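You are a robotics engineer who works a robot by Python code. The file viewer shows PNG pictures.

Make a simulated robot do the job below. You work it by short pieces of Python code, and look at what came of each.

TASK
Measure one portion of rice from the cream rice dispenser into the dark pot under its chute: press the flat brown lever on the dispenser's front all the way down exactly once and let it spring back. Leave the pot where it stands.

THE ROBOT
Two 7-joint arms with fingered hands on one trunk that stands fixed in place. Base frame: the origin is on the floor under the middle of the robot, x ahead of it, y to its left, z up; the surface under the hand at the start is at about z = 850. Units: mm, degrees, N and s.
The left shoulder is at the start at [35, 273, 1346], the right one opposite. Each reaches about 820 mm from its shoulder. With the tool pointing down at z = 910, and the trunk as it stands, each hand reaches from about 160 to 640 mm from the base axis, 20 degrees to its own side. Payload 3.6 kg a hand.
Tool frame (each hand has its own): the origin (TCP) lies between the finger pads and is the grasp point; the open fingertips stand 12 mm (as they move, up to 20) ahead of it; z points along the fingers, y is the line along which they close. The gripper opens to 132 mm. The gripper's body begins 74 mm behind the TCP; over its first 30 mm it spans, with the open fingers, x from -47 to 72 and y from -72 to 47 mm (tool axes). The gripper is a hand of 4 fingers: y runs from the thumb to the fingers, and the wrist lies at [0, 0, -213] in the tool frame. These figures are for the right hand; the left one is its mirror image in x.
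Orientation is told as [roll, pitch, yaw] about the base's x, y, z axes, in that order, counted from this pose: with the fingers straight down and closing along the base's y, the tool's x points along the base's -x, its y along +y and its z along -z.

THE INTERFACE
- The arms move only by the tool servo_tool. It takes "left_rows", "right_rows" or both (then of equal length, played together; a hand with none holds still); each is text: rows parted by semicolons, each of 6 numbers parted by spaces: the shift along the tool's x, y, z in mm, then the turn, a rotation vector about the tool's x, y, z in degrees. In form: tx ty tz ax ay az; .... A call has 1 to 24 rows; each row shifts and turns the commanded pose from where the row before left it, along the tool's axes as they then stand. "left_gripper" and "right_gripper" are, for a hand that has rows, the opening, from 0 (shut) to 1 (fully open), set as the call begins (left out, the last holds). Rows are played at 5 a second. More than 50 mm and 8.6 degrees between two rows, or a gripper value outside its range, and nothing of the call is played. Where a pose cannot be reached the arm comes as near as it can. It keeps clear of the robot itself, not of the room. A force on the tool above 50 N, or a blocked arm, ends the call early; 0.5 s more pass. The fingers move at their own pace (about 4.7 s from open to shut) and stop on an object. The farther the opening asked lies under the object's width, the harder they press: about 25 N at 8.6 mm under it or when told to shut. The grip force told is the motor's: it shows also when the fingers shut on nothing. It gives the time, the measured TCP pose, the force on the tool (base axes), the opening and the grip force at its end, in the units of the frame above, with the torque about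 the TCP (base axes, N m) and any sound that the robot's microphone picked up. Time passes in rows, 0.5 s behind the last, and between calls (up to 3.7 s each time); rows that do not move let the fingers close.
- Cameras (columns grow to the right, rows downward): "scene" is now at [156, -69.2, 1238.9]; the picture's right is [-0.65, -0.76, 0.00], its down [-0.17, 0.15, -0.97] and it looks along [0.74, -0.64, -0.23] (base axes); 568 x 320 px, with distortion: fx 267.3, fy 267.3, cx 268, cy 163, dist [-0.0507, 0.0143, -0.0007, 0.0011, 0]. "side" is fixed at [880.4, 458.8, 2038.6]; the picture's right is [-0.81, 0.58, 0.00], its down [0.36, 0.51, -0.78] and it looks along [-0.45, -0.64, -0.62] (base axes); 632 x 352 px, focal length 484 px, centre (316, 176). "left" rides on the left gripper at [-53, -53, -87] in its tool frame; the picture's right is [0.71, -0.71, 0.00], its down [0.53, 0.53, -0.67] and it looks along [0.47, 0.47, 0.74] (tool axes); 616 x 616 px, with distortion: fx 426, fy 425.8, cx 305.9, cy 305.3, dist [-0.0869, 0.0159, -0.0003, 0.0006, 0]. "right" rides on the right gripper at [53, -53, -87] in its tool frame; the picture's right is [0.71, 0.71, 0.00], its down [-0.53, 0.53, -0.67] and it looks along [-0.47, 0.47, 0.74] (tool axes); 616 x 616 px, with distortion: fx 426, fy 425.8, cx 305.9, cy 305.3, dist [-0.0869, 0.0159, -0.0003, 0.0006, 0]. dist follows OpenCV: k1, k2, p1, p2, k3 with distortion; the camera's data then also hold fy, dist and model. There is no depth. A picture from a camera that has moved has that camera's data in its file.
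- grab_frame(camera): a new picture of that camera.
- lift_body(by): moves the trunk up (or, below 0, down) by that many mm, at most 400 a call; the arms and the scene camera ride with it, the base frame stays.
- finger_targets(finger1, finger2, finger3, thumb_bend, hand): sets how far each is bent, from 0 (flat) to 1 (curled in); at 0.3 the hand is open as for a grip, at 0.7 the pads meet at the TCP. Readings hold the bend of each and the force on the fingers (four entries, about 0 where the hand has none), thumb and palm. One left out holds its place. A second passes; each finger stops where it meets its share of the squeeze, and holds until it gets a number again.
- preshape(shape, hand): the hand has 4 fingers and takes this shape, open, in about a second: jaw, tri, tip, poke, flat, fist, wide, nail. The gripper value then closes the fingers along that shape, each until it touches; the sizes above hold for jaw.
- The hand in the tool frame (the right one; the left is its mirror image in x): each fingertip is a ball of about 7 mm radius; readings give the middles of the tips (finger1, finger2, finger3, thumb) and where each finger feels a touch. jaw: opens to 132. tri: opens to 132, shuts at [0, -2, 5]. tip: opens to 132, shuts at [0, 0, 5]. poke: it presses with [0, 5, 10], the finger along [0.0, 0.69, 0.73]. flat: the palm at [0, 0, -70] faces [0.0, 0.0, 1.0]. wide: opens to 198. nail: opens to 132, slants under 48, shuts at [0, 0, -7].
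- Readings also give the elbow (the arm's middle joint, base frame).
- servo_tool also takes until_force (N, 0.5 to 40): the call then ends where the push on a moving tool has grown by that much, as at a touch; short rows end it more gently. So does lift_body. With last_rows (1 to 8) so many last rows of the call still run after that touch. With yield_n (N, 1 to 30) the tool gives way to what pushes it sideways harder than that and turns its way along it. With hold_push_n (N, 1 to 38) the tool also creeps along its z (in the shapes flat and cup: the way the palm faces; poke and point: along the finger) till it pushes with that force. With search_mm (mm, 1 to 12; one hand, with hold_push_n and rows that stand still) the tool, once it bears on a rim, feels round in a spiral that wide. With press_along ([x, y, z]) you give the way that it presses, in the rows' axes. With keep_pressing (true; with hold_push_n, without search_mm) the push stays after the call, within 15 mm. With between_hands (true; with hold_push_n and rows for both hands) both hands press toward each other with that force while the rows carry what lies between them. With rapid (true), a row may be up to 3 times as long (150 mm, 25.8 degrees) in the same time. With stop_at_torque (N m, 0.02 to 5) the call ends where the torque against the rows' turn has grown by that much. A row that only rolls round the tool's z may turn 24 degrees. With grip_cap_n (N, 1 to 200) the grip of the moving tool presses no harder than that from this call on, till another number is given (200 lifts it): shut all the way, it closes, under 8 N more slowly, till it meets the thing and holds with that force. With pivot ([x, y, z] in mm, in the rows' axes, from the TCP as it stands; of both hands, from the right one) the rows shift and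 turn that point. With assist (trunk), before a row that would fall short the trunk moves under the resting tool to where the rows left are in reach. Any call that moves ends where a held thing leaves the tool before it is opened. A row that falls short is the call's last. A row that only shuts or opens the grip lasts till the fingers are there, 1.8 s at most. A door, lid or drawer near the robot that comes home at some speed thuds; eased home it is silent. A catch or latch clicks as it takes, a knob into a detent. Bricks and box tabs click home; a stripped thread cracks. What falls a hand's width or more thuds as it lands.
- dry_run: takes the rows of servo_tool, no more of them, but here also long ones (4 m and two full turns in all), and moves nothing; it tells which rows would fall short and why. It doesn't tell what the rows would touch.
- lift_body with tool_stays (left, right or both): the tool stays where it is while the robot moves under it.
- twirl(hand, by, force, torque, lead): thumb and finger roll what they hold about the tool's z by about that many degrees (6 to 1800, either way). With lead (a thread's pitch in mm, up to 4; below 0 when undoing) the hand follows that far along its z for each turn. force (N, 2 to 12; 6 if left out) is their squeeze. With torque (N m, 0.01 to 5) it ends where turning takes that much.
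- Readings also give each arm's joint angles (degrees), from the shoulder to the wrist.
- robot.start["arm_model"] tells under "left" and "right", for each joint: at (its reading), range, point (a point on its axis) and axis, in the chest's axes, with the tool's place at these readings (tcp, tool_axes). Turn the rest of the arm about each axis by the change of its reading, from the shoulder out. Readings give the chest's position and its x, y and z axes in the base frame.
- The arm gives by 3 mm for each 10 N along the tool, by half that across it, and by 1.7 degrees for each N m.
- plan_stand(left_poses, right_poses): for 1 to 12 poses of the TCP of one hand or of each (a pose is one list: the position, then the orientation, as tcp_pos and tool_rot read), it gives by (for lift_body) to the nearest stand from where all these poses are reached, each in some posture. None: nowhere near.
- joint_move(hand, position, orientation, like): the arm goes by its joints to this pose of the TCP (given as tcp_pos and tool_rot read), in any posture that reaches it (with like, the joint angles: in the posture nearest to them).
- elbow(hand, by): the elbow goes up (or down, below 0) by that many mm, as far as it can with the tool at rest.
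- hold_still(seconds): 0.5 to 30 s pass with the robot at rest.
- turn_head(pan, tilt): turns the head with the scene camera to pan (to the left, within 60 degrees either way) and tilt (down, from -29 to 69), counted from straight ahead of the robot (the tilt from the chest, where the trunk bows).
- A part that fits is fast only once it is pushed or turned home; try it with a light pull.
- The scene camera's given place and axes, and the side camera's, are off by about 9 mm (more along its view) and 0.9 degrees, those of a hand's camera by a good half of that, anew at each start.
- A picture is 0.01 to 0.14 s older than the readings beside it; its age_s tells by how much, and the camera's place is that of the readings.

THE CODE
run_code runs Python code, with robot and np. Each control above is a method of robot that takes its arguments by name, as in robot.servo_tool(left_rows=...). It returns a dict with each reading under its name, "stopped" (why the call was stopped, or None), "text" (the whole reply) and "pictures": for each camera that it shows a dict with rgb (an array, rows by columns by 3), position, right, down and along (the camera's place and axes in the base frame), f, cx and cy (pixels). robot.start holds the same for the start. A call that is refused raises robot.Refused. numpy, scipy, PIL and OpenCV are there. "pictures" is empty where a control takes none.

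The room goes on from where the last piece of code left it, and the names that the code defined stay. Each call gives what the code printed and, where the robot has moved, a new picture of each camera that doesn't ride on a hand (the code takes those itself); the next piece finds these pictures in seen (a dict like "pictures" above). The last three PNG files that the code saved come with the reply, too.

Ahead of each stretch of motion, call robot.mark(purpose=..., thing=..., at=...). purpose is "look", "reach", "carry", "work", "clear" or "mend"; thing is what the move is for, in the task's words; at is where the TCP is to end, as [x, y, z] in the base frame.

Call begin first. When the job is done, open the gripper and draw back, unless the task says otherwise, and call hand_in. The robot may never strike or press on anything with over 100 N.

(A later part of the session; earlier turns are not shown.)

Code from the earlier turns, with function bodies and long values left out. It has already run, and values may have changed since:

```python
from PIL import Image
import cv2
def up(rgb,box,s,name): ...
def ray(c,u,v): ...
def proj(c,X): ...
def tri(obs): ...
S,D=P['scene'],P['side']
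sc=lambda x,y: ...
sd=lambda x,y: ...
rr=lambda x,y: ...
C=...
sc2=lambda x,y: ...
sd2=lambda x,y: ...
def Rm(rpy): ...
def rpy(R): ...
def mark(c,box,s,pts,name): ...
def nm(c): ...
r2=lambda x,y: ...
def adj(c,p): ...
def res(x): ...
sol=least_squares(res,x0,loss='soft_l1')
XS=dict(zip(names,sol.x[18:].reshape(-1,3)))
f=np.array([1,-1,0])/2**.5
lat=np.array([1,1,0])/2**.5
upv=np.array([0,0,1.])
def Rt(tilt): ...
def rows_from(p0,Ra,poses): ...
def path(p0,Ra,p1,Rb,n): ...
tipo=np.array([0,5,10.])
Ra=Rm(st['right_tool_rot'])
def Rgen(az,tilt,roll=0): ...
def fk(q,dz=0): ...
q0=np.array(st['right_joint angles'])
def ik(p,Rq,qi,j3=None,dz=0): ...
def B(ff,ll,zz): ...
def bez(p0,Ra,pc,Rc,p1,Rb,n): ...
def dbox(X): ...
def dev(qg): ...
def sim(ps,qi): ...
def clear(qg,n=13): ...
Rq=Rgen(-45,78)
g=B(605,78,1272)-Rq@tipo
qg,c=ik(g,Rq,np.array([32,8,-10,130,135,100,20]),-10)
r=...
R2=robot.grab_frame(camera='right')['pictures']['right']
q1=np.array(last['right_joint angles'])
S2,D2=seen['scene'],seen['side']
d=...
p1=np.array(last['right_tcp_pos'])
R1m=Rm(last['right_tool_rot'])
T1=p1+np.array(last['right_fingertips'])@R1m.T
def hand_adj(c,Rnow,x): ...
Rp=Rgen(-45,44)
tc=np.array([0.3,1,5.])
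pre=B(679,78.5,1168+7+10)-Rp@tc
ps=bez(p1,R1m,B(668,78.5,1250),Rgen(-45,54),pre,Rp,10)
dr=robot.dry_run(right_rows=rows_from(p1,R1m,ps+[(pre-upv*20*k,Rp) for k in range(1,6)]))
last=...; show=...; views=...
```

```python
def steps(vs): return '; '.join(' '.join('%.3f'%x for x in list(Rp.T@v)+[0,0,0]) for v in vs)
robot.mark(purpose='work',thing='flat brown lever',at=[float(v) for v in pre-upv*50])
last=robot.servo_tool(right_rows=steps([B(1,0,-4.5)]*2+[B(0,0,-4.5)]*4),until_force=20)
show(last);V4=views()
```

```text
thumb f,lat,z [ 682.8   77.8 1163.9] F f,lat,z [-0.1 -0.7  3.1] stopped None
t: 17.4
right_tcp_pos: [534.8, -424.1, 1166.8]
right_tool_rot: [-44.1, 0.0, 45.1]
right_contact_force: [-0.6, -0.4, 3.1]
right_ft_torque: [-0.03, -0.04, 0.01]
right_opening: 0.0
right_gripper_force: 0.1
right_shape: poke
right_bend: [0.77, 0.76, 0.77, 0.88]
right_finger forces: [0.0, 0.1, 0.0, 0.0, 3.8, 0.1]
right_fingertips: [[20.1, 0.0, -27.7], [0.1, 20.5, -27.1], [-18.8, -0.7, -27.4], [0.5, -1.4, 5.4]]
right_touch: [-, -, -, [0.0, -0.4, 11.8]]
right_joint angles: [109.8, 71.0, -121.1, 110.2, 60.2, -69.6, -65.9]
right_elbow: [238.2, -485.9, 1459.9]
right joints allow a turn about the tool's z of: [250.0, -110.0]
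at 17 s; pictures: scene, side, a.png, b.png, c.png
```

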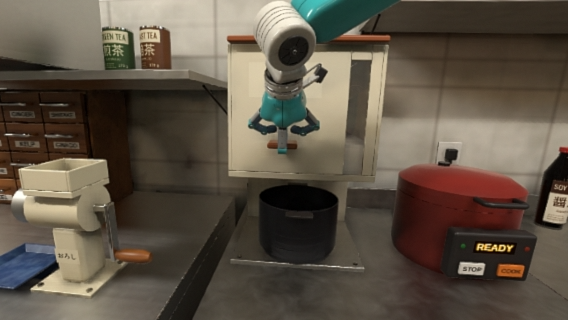

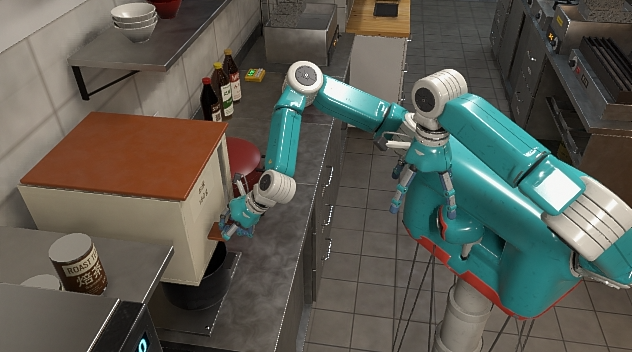

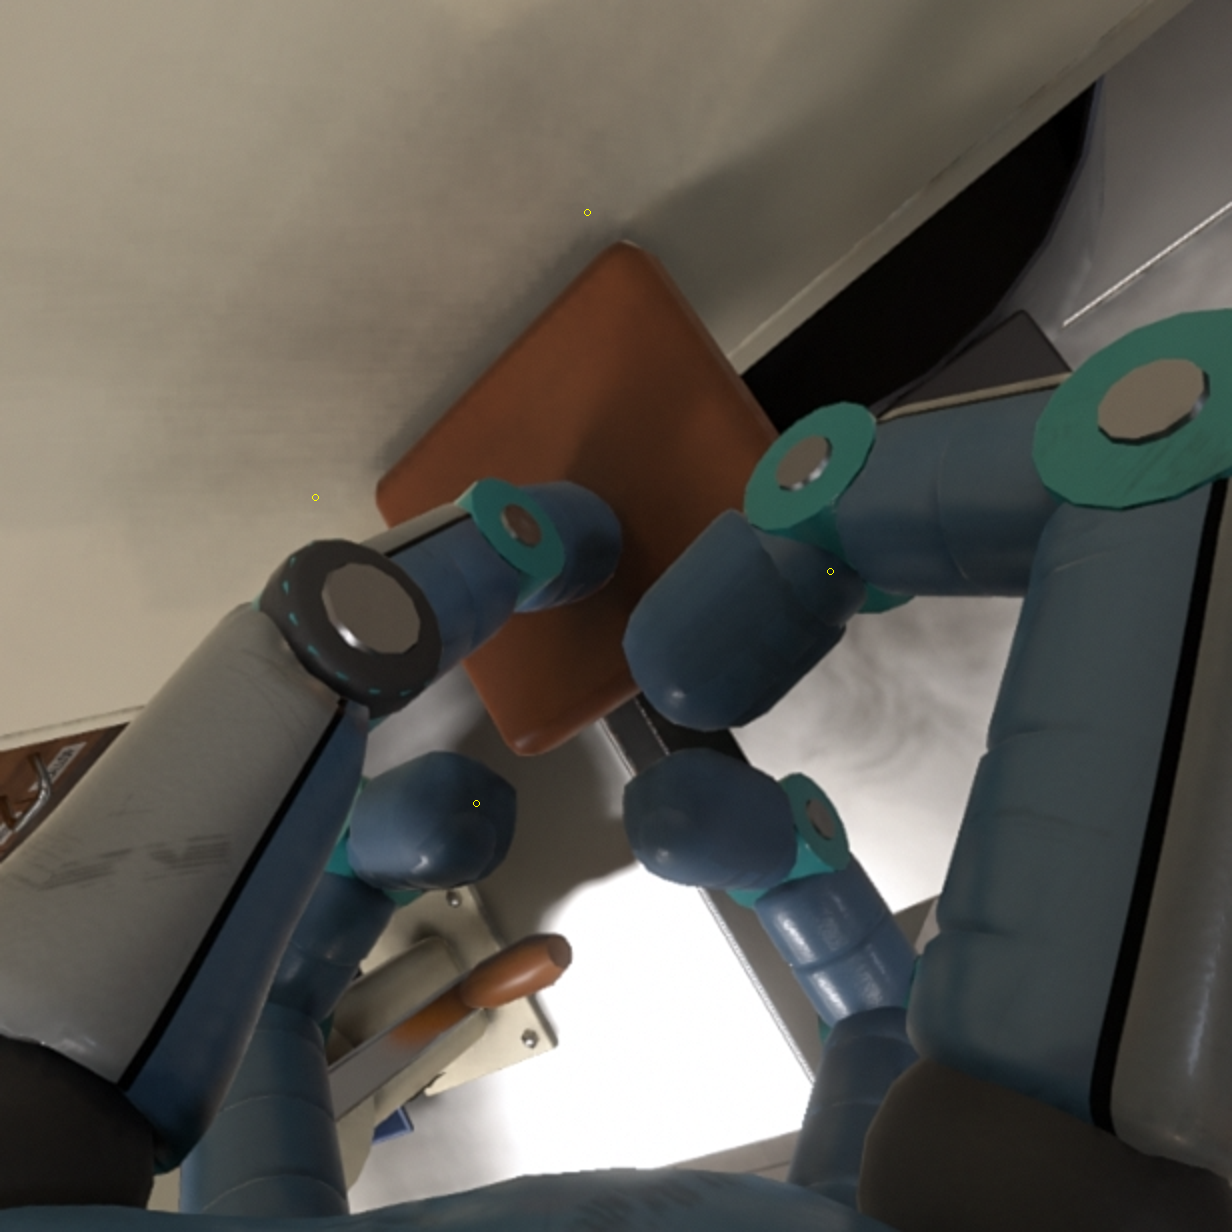

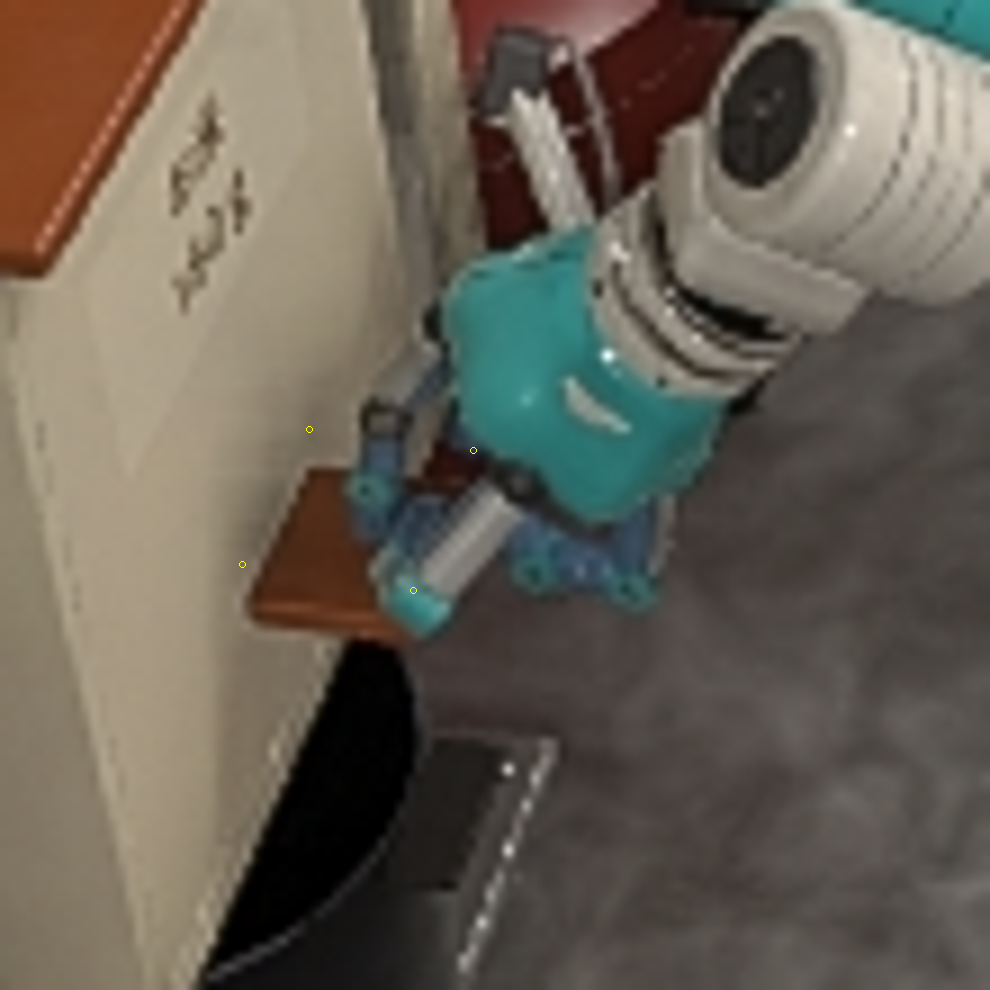

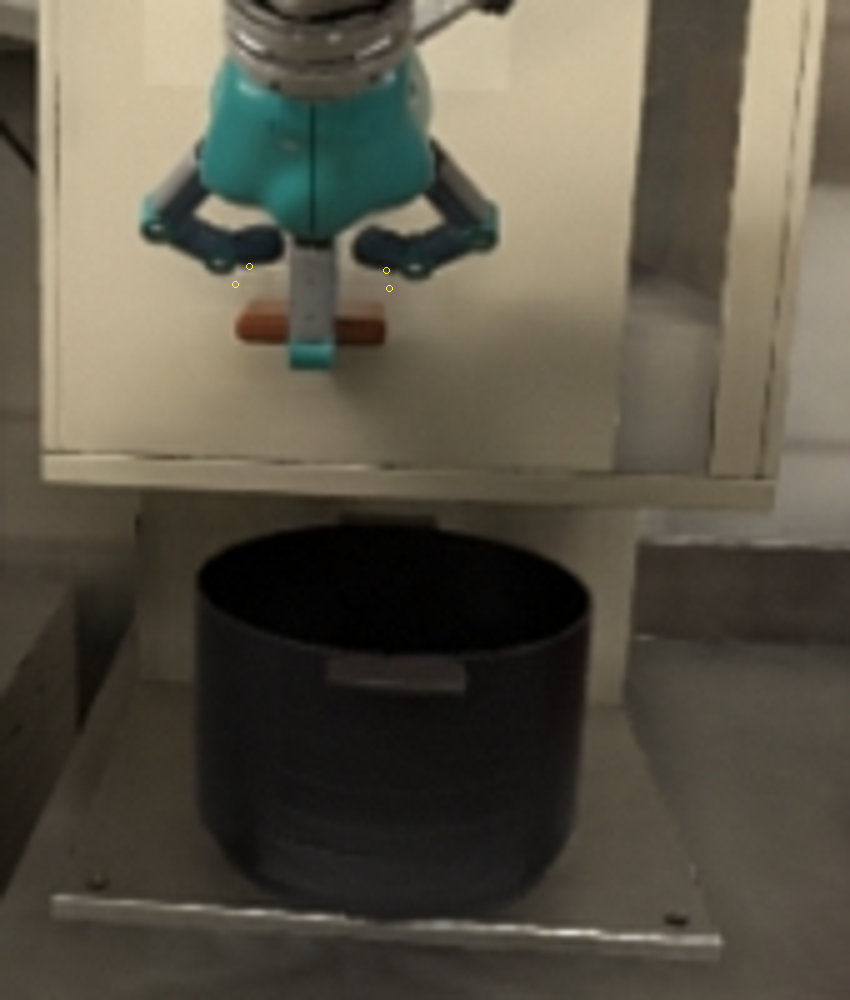

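```python
last=robot.servo_tool(right_rows=steps([B(-0.15,0,-4)]*15),until_force=12)
show(last);V5=views()
```

```text
thumb f,lat,z [ 682.2   79.6 1136. ] F f,lat,z [ 1.6 -1.1  7.5] stopped stopped in row 11 (right hand): the force on the tool changed by as much as was asked; the commanded pose now lies on the row's line, as far along as the tool got
t: 20.1
right_tcp_pos: [535.7, -423.9, 1139.1]
right_tool_rot: [-44.8, -0.3, 44.9]
right_contact_force: [0.4, -1.9, 7.5]
right_ft_torque: [-0.08, -0.06, -0.02]
right_opening: 0.0
right_gripper_force: 0.0
right_shape: poke
right_bend: [0.77, 0.76, 0.77, 0.9]
right_finger forces: [0.1, 0.0, 0.0, 0.0, 7.1, 0.0]
right_fingertips: [[20.1, 0.0, -27.7], [0.1, 20.5, -27.1], [-18.8, -0.7, -27.4], [-0.5, -0.4, 4.8]]
right_touch: [-, -, -, [1.2, 1.8, 11.8]]
right_joint angles: [106.4, 68.9, -122.3, 109.9, 56.0, -68.2, -61.1]
right_elbow: [250.0, -481.1, 1450.7]
right joints allow a turn about the tool's z of: [250.0, -120.0]
heard: thud
stopped in row 11 (right hand): the force on the tool changed by as much as was asked; the commanded pose now lies on the row's line, as far along as the tool got
at 20 s; pictures: scene, side, a.png, b.png, c.png
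```

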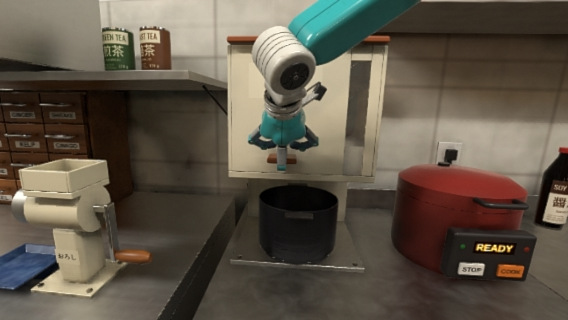

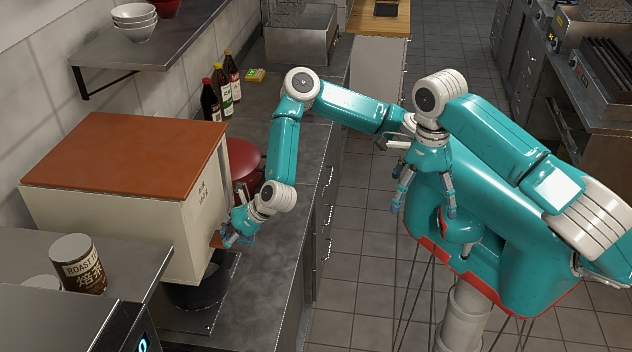

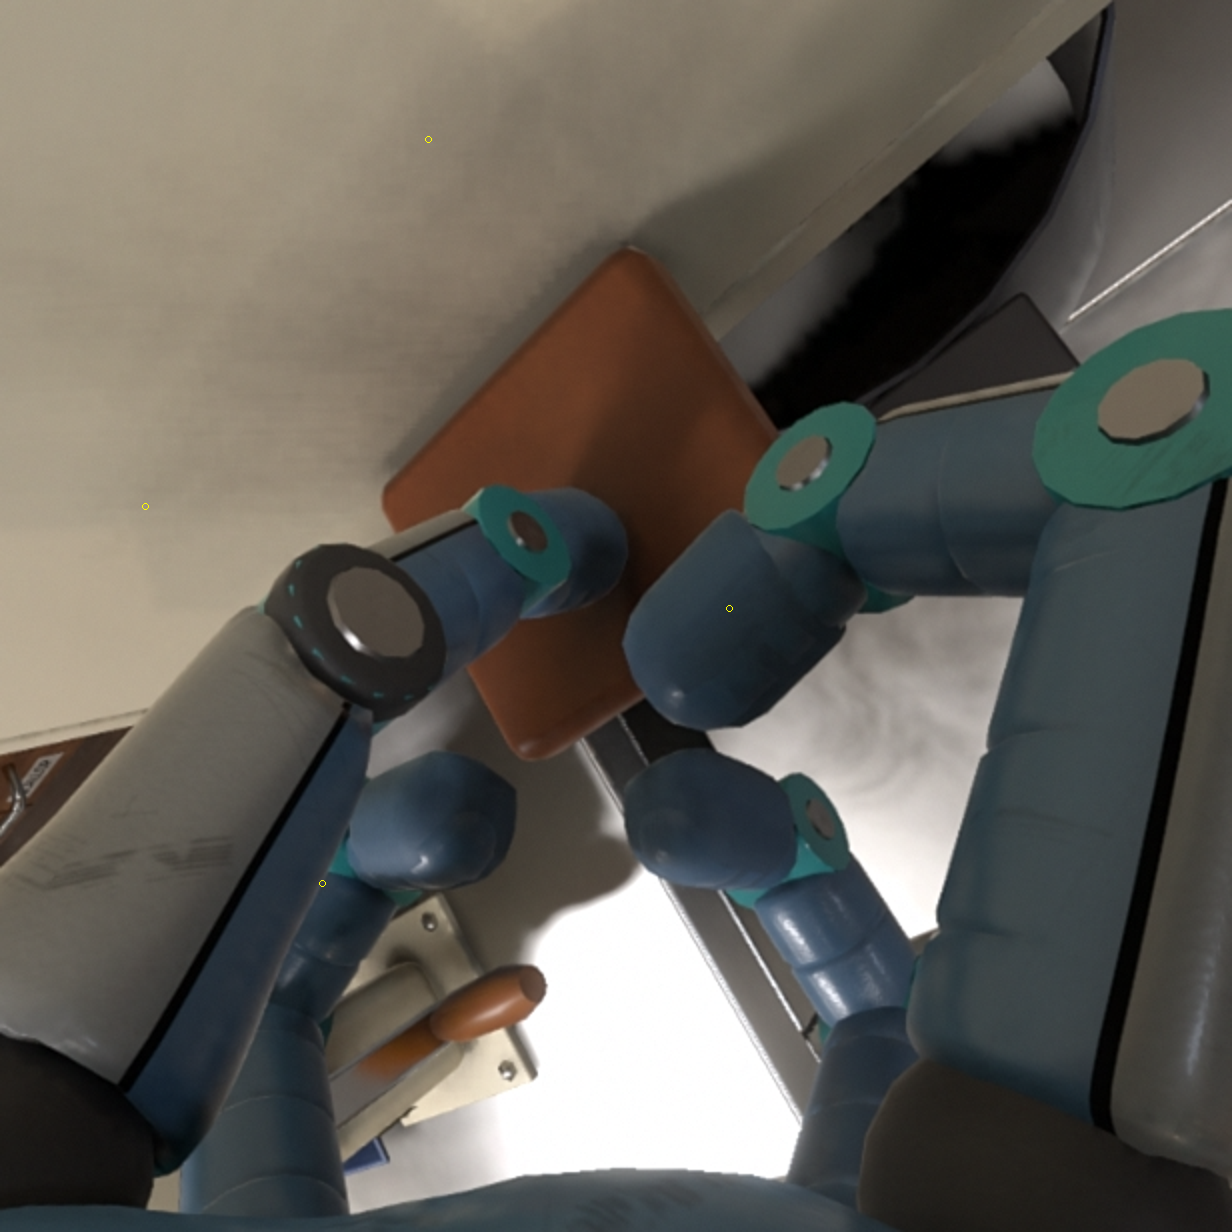

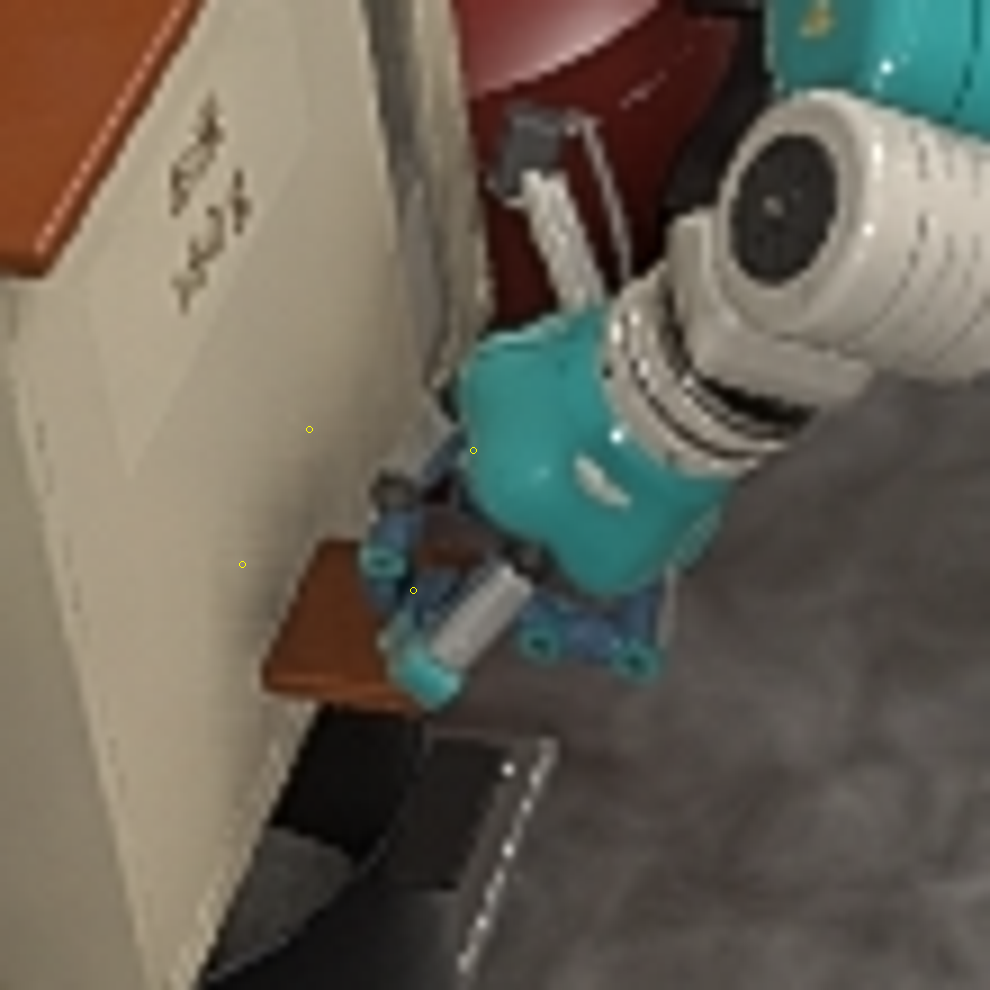

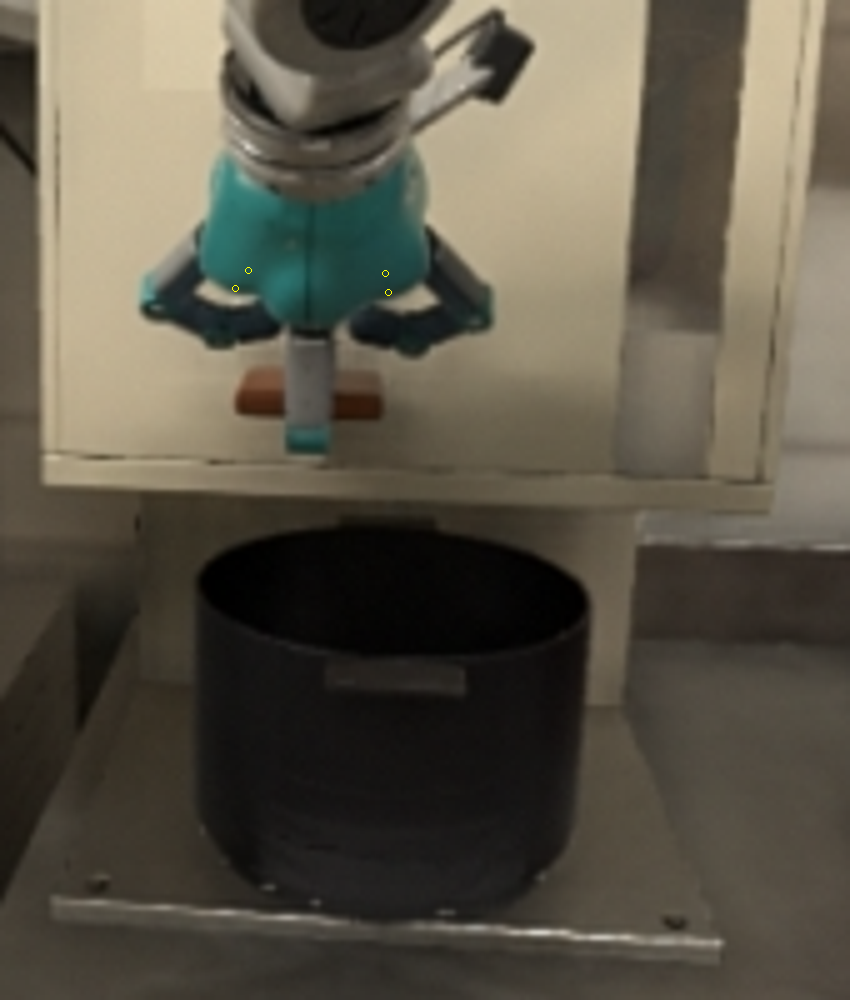

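```python
pn=np.array(last['right_tcp_pos'])
vs=[B(0,0,4),B(0,0,8),B(0,0,11),B(0,0,12),B(0,0,12),B(-3,0,12),B(-10,0,11),B(-17,0,9),B(-22,0,7),B(-22,0,5),B(-16,0,3),B(-7,0,1)]
robot.mark(purpose='clear',thing='flat brown lever',at=[float(v) for v in pn+sum(vs)])
last=robot.servo_tool(right_rows=steps(vs),right_gripper=1.0)
show(last)
if last['stopped'] is None and last['right_opening']<100:
    last=robot.preshape(shape='jaw',hand='right');show(last)
V6=views()
```

```text
thumb f,lat,z [ 582.    78.2 1227.4] F f,lat,z [-0.6  0.8 -0.5] stopped None
t: 22.9
right_tcp_pos: [463.9, -354.0, 1230.6]
right_tool_rot: [-44.2, 0.4, 45.1]
right_contact_force: [0.1, 1.0, -0.5]
right_ft_torque: [0.0, -0.01, -0.03]
right_opening: 0.0
right_gripper_force: 0.1
right_shape: poke
right_bend: [0.77, 0.76, 0.77, 0.89]
right_finger forces: [0.0, 0.0, 0.1, 0.1, 0.1, 0.1]
right_fingertips: [[20.1, 0.0, -27.7], [0.1, 20.5, -27.1], [-18.8, -0.7, -27.4], [-0.5, -0.4, 4.8]]
right_joint angles: [121.4, 71.2, -117.0, 126.1, 70.1, -83.3, -58.6]
right_elbow: [220.0, -472.1, 1503.6]
right joints allow a turn about the tool's z of: [240.0, -120.0]
thumb f,lat,z [ 634.4   77.8 1275.6] F f,lat,z [ 0.2 -0.4  0.6] stopped None
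t: 23.8
right_tcp_pos: [464.0, -354.3, 1230.5]
right_tool_rot: [-44.0, 0.3, 44.9]
right_contact_force: [-0.1, -0.4, 0.6]
right_ft_torque: [0.03, 0.01, -0.01]
right_opening: 126.5
right_gripper_force: 0.1
right_shape: jaw
right_bend: [0.31, 0.31, 0.31, 0.32]
right_finger forces: [0.0, 0.0, 0.0, 0.0, 0.1, 0.0]
right_fingertips: [[70.2, 0.4, 4.8], [0.5, 71.7, 5.5], [-71.2, -0.1, 4.9], [-0.1, -71.5, 6.3]]
right_joint angles: [121.4, 71.3, -117.0, 126.1, 70.1, -83.2, -58.6]
right_elbow: [220.0, -472.1, 1503.6]
at 24 s; pictures: scene, side, a.png, b.png, c.png
```

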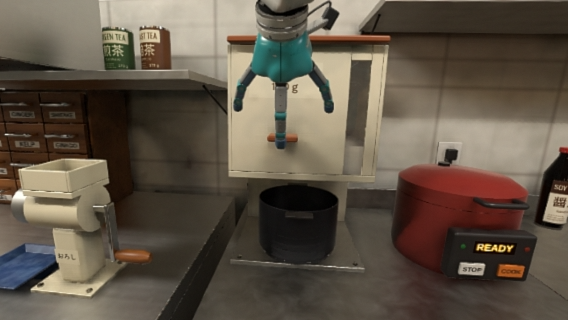

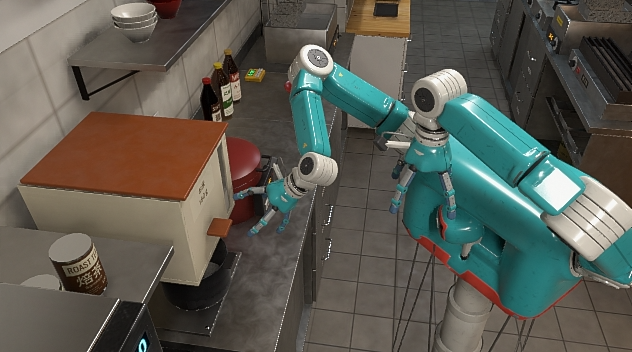

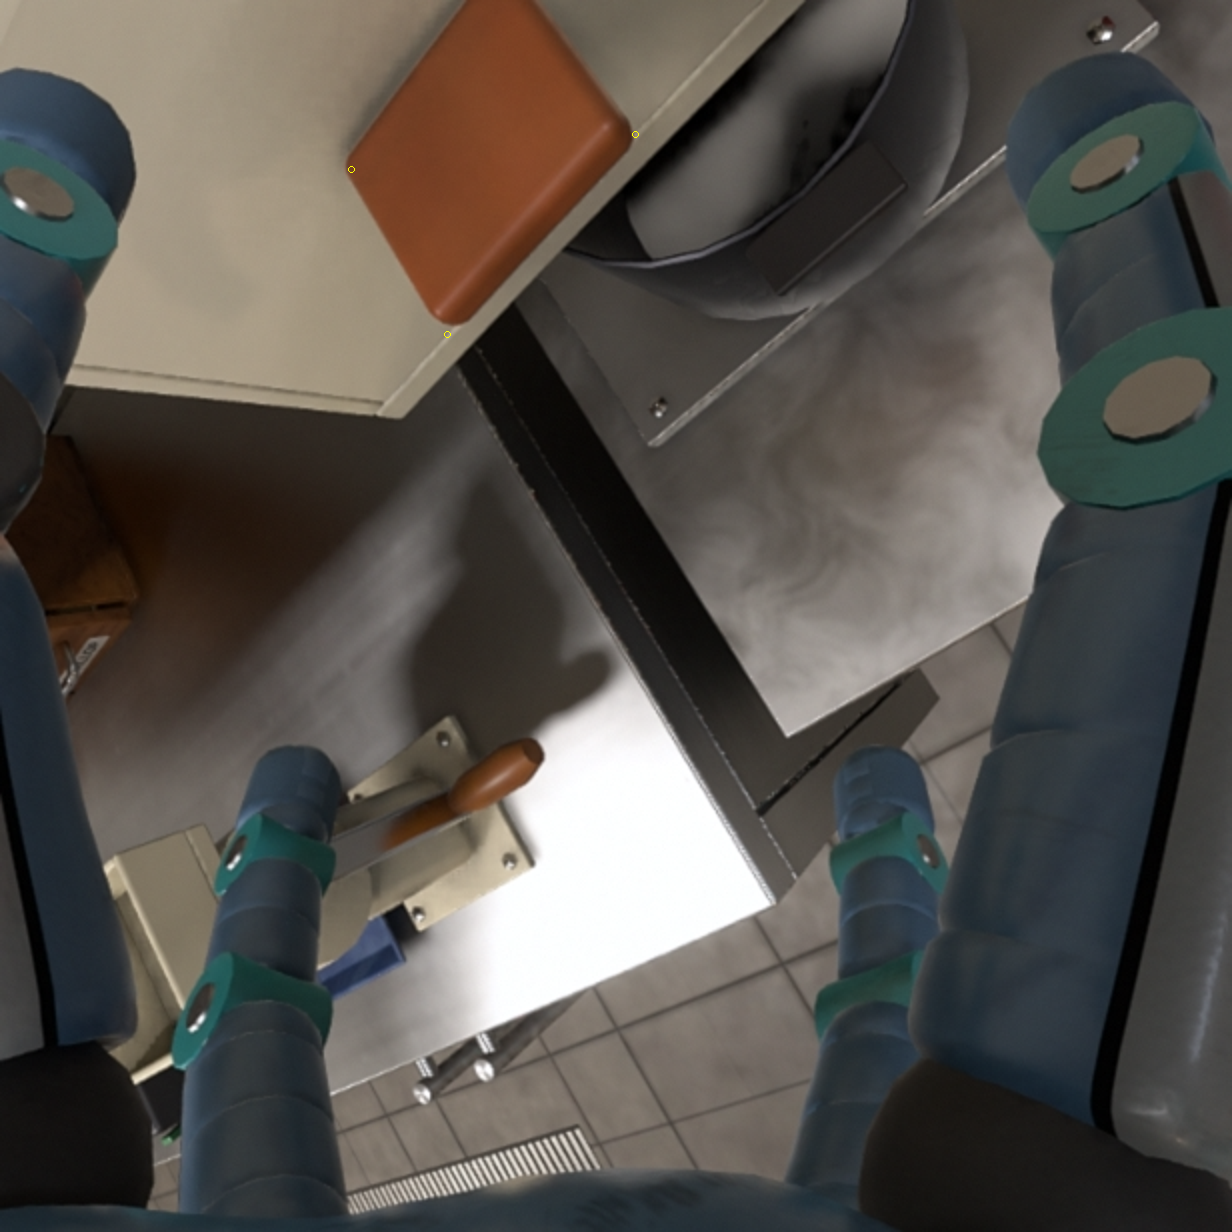

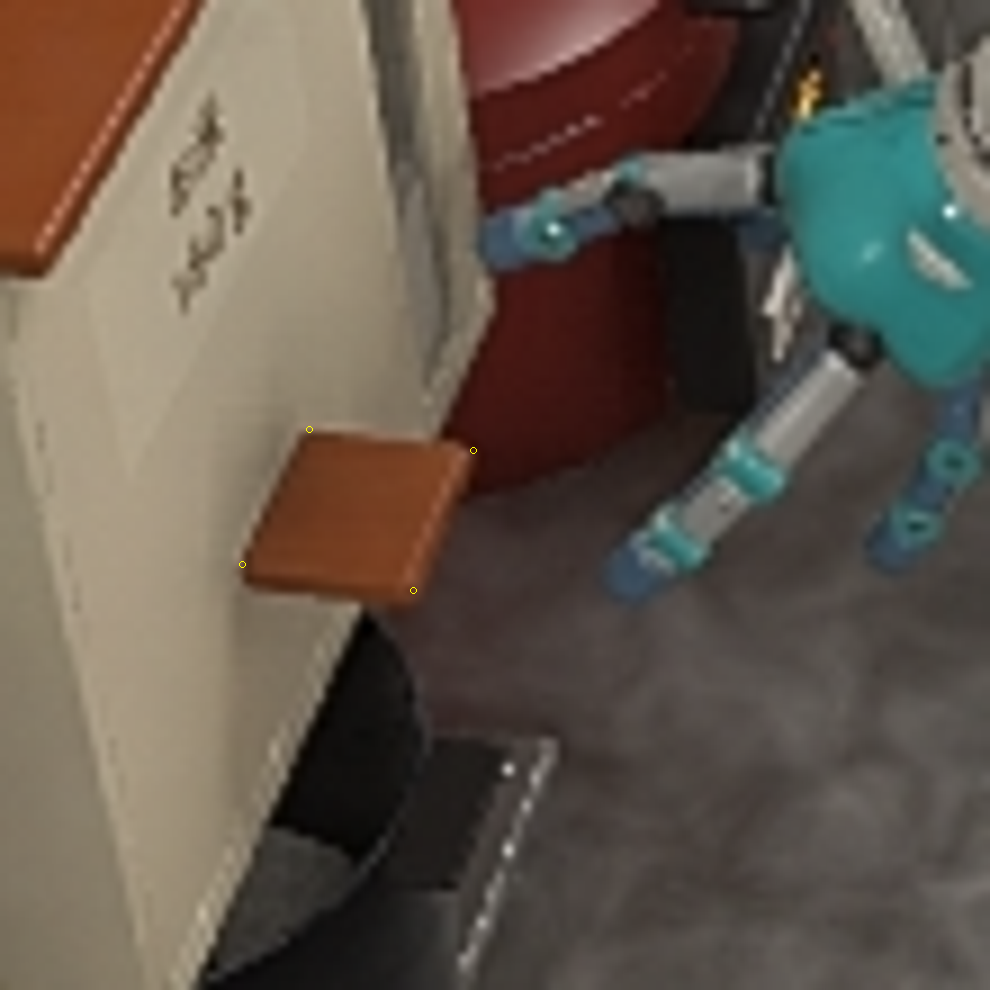

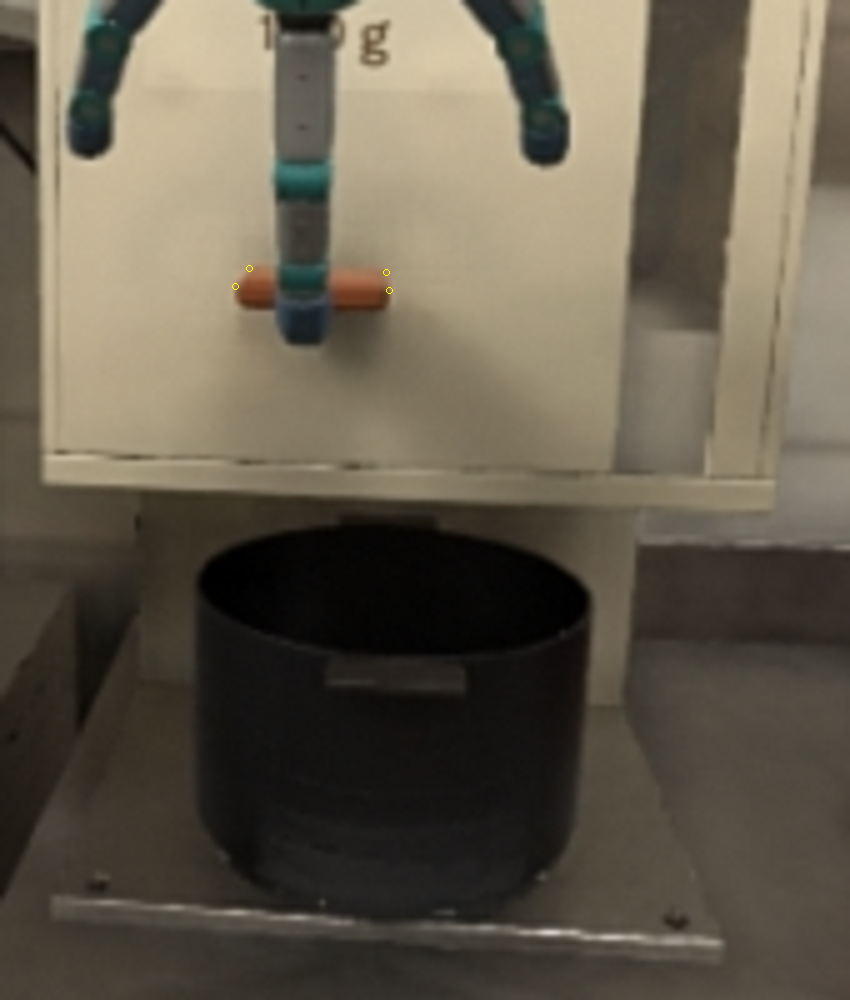

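Request:
hand_in()

```text
Handed in.
```

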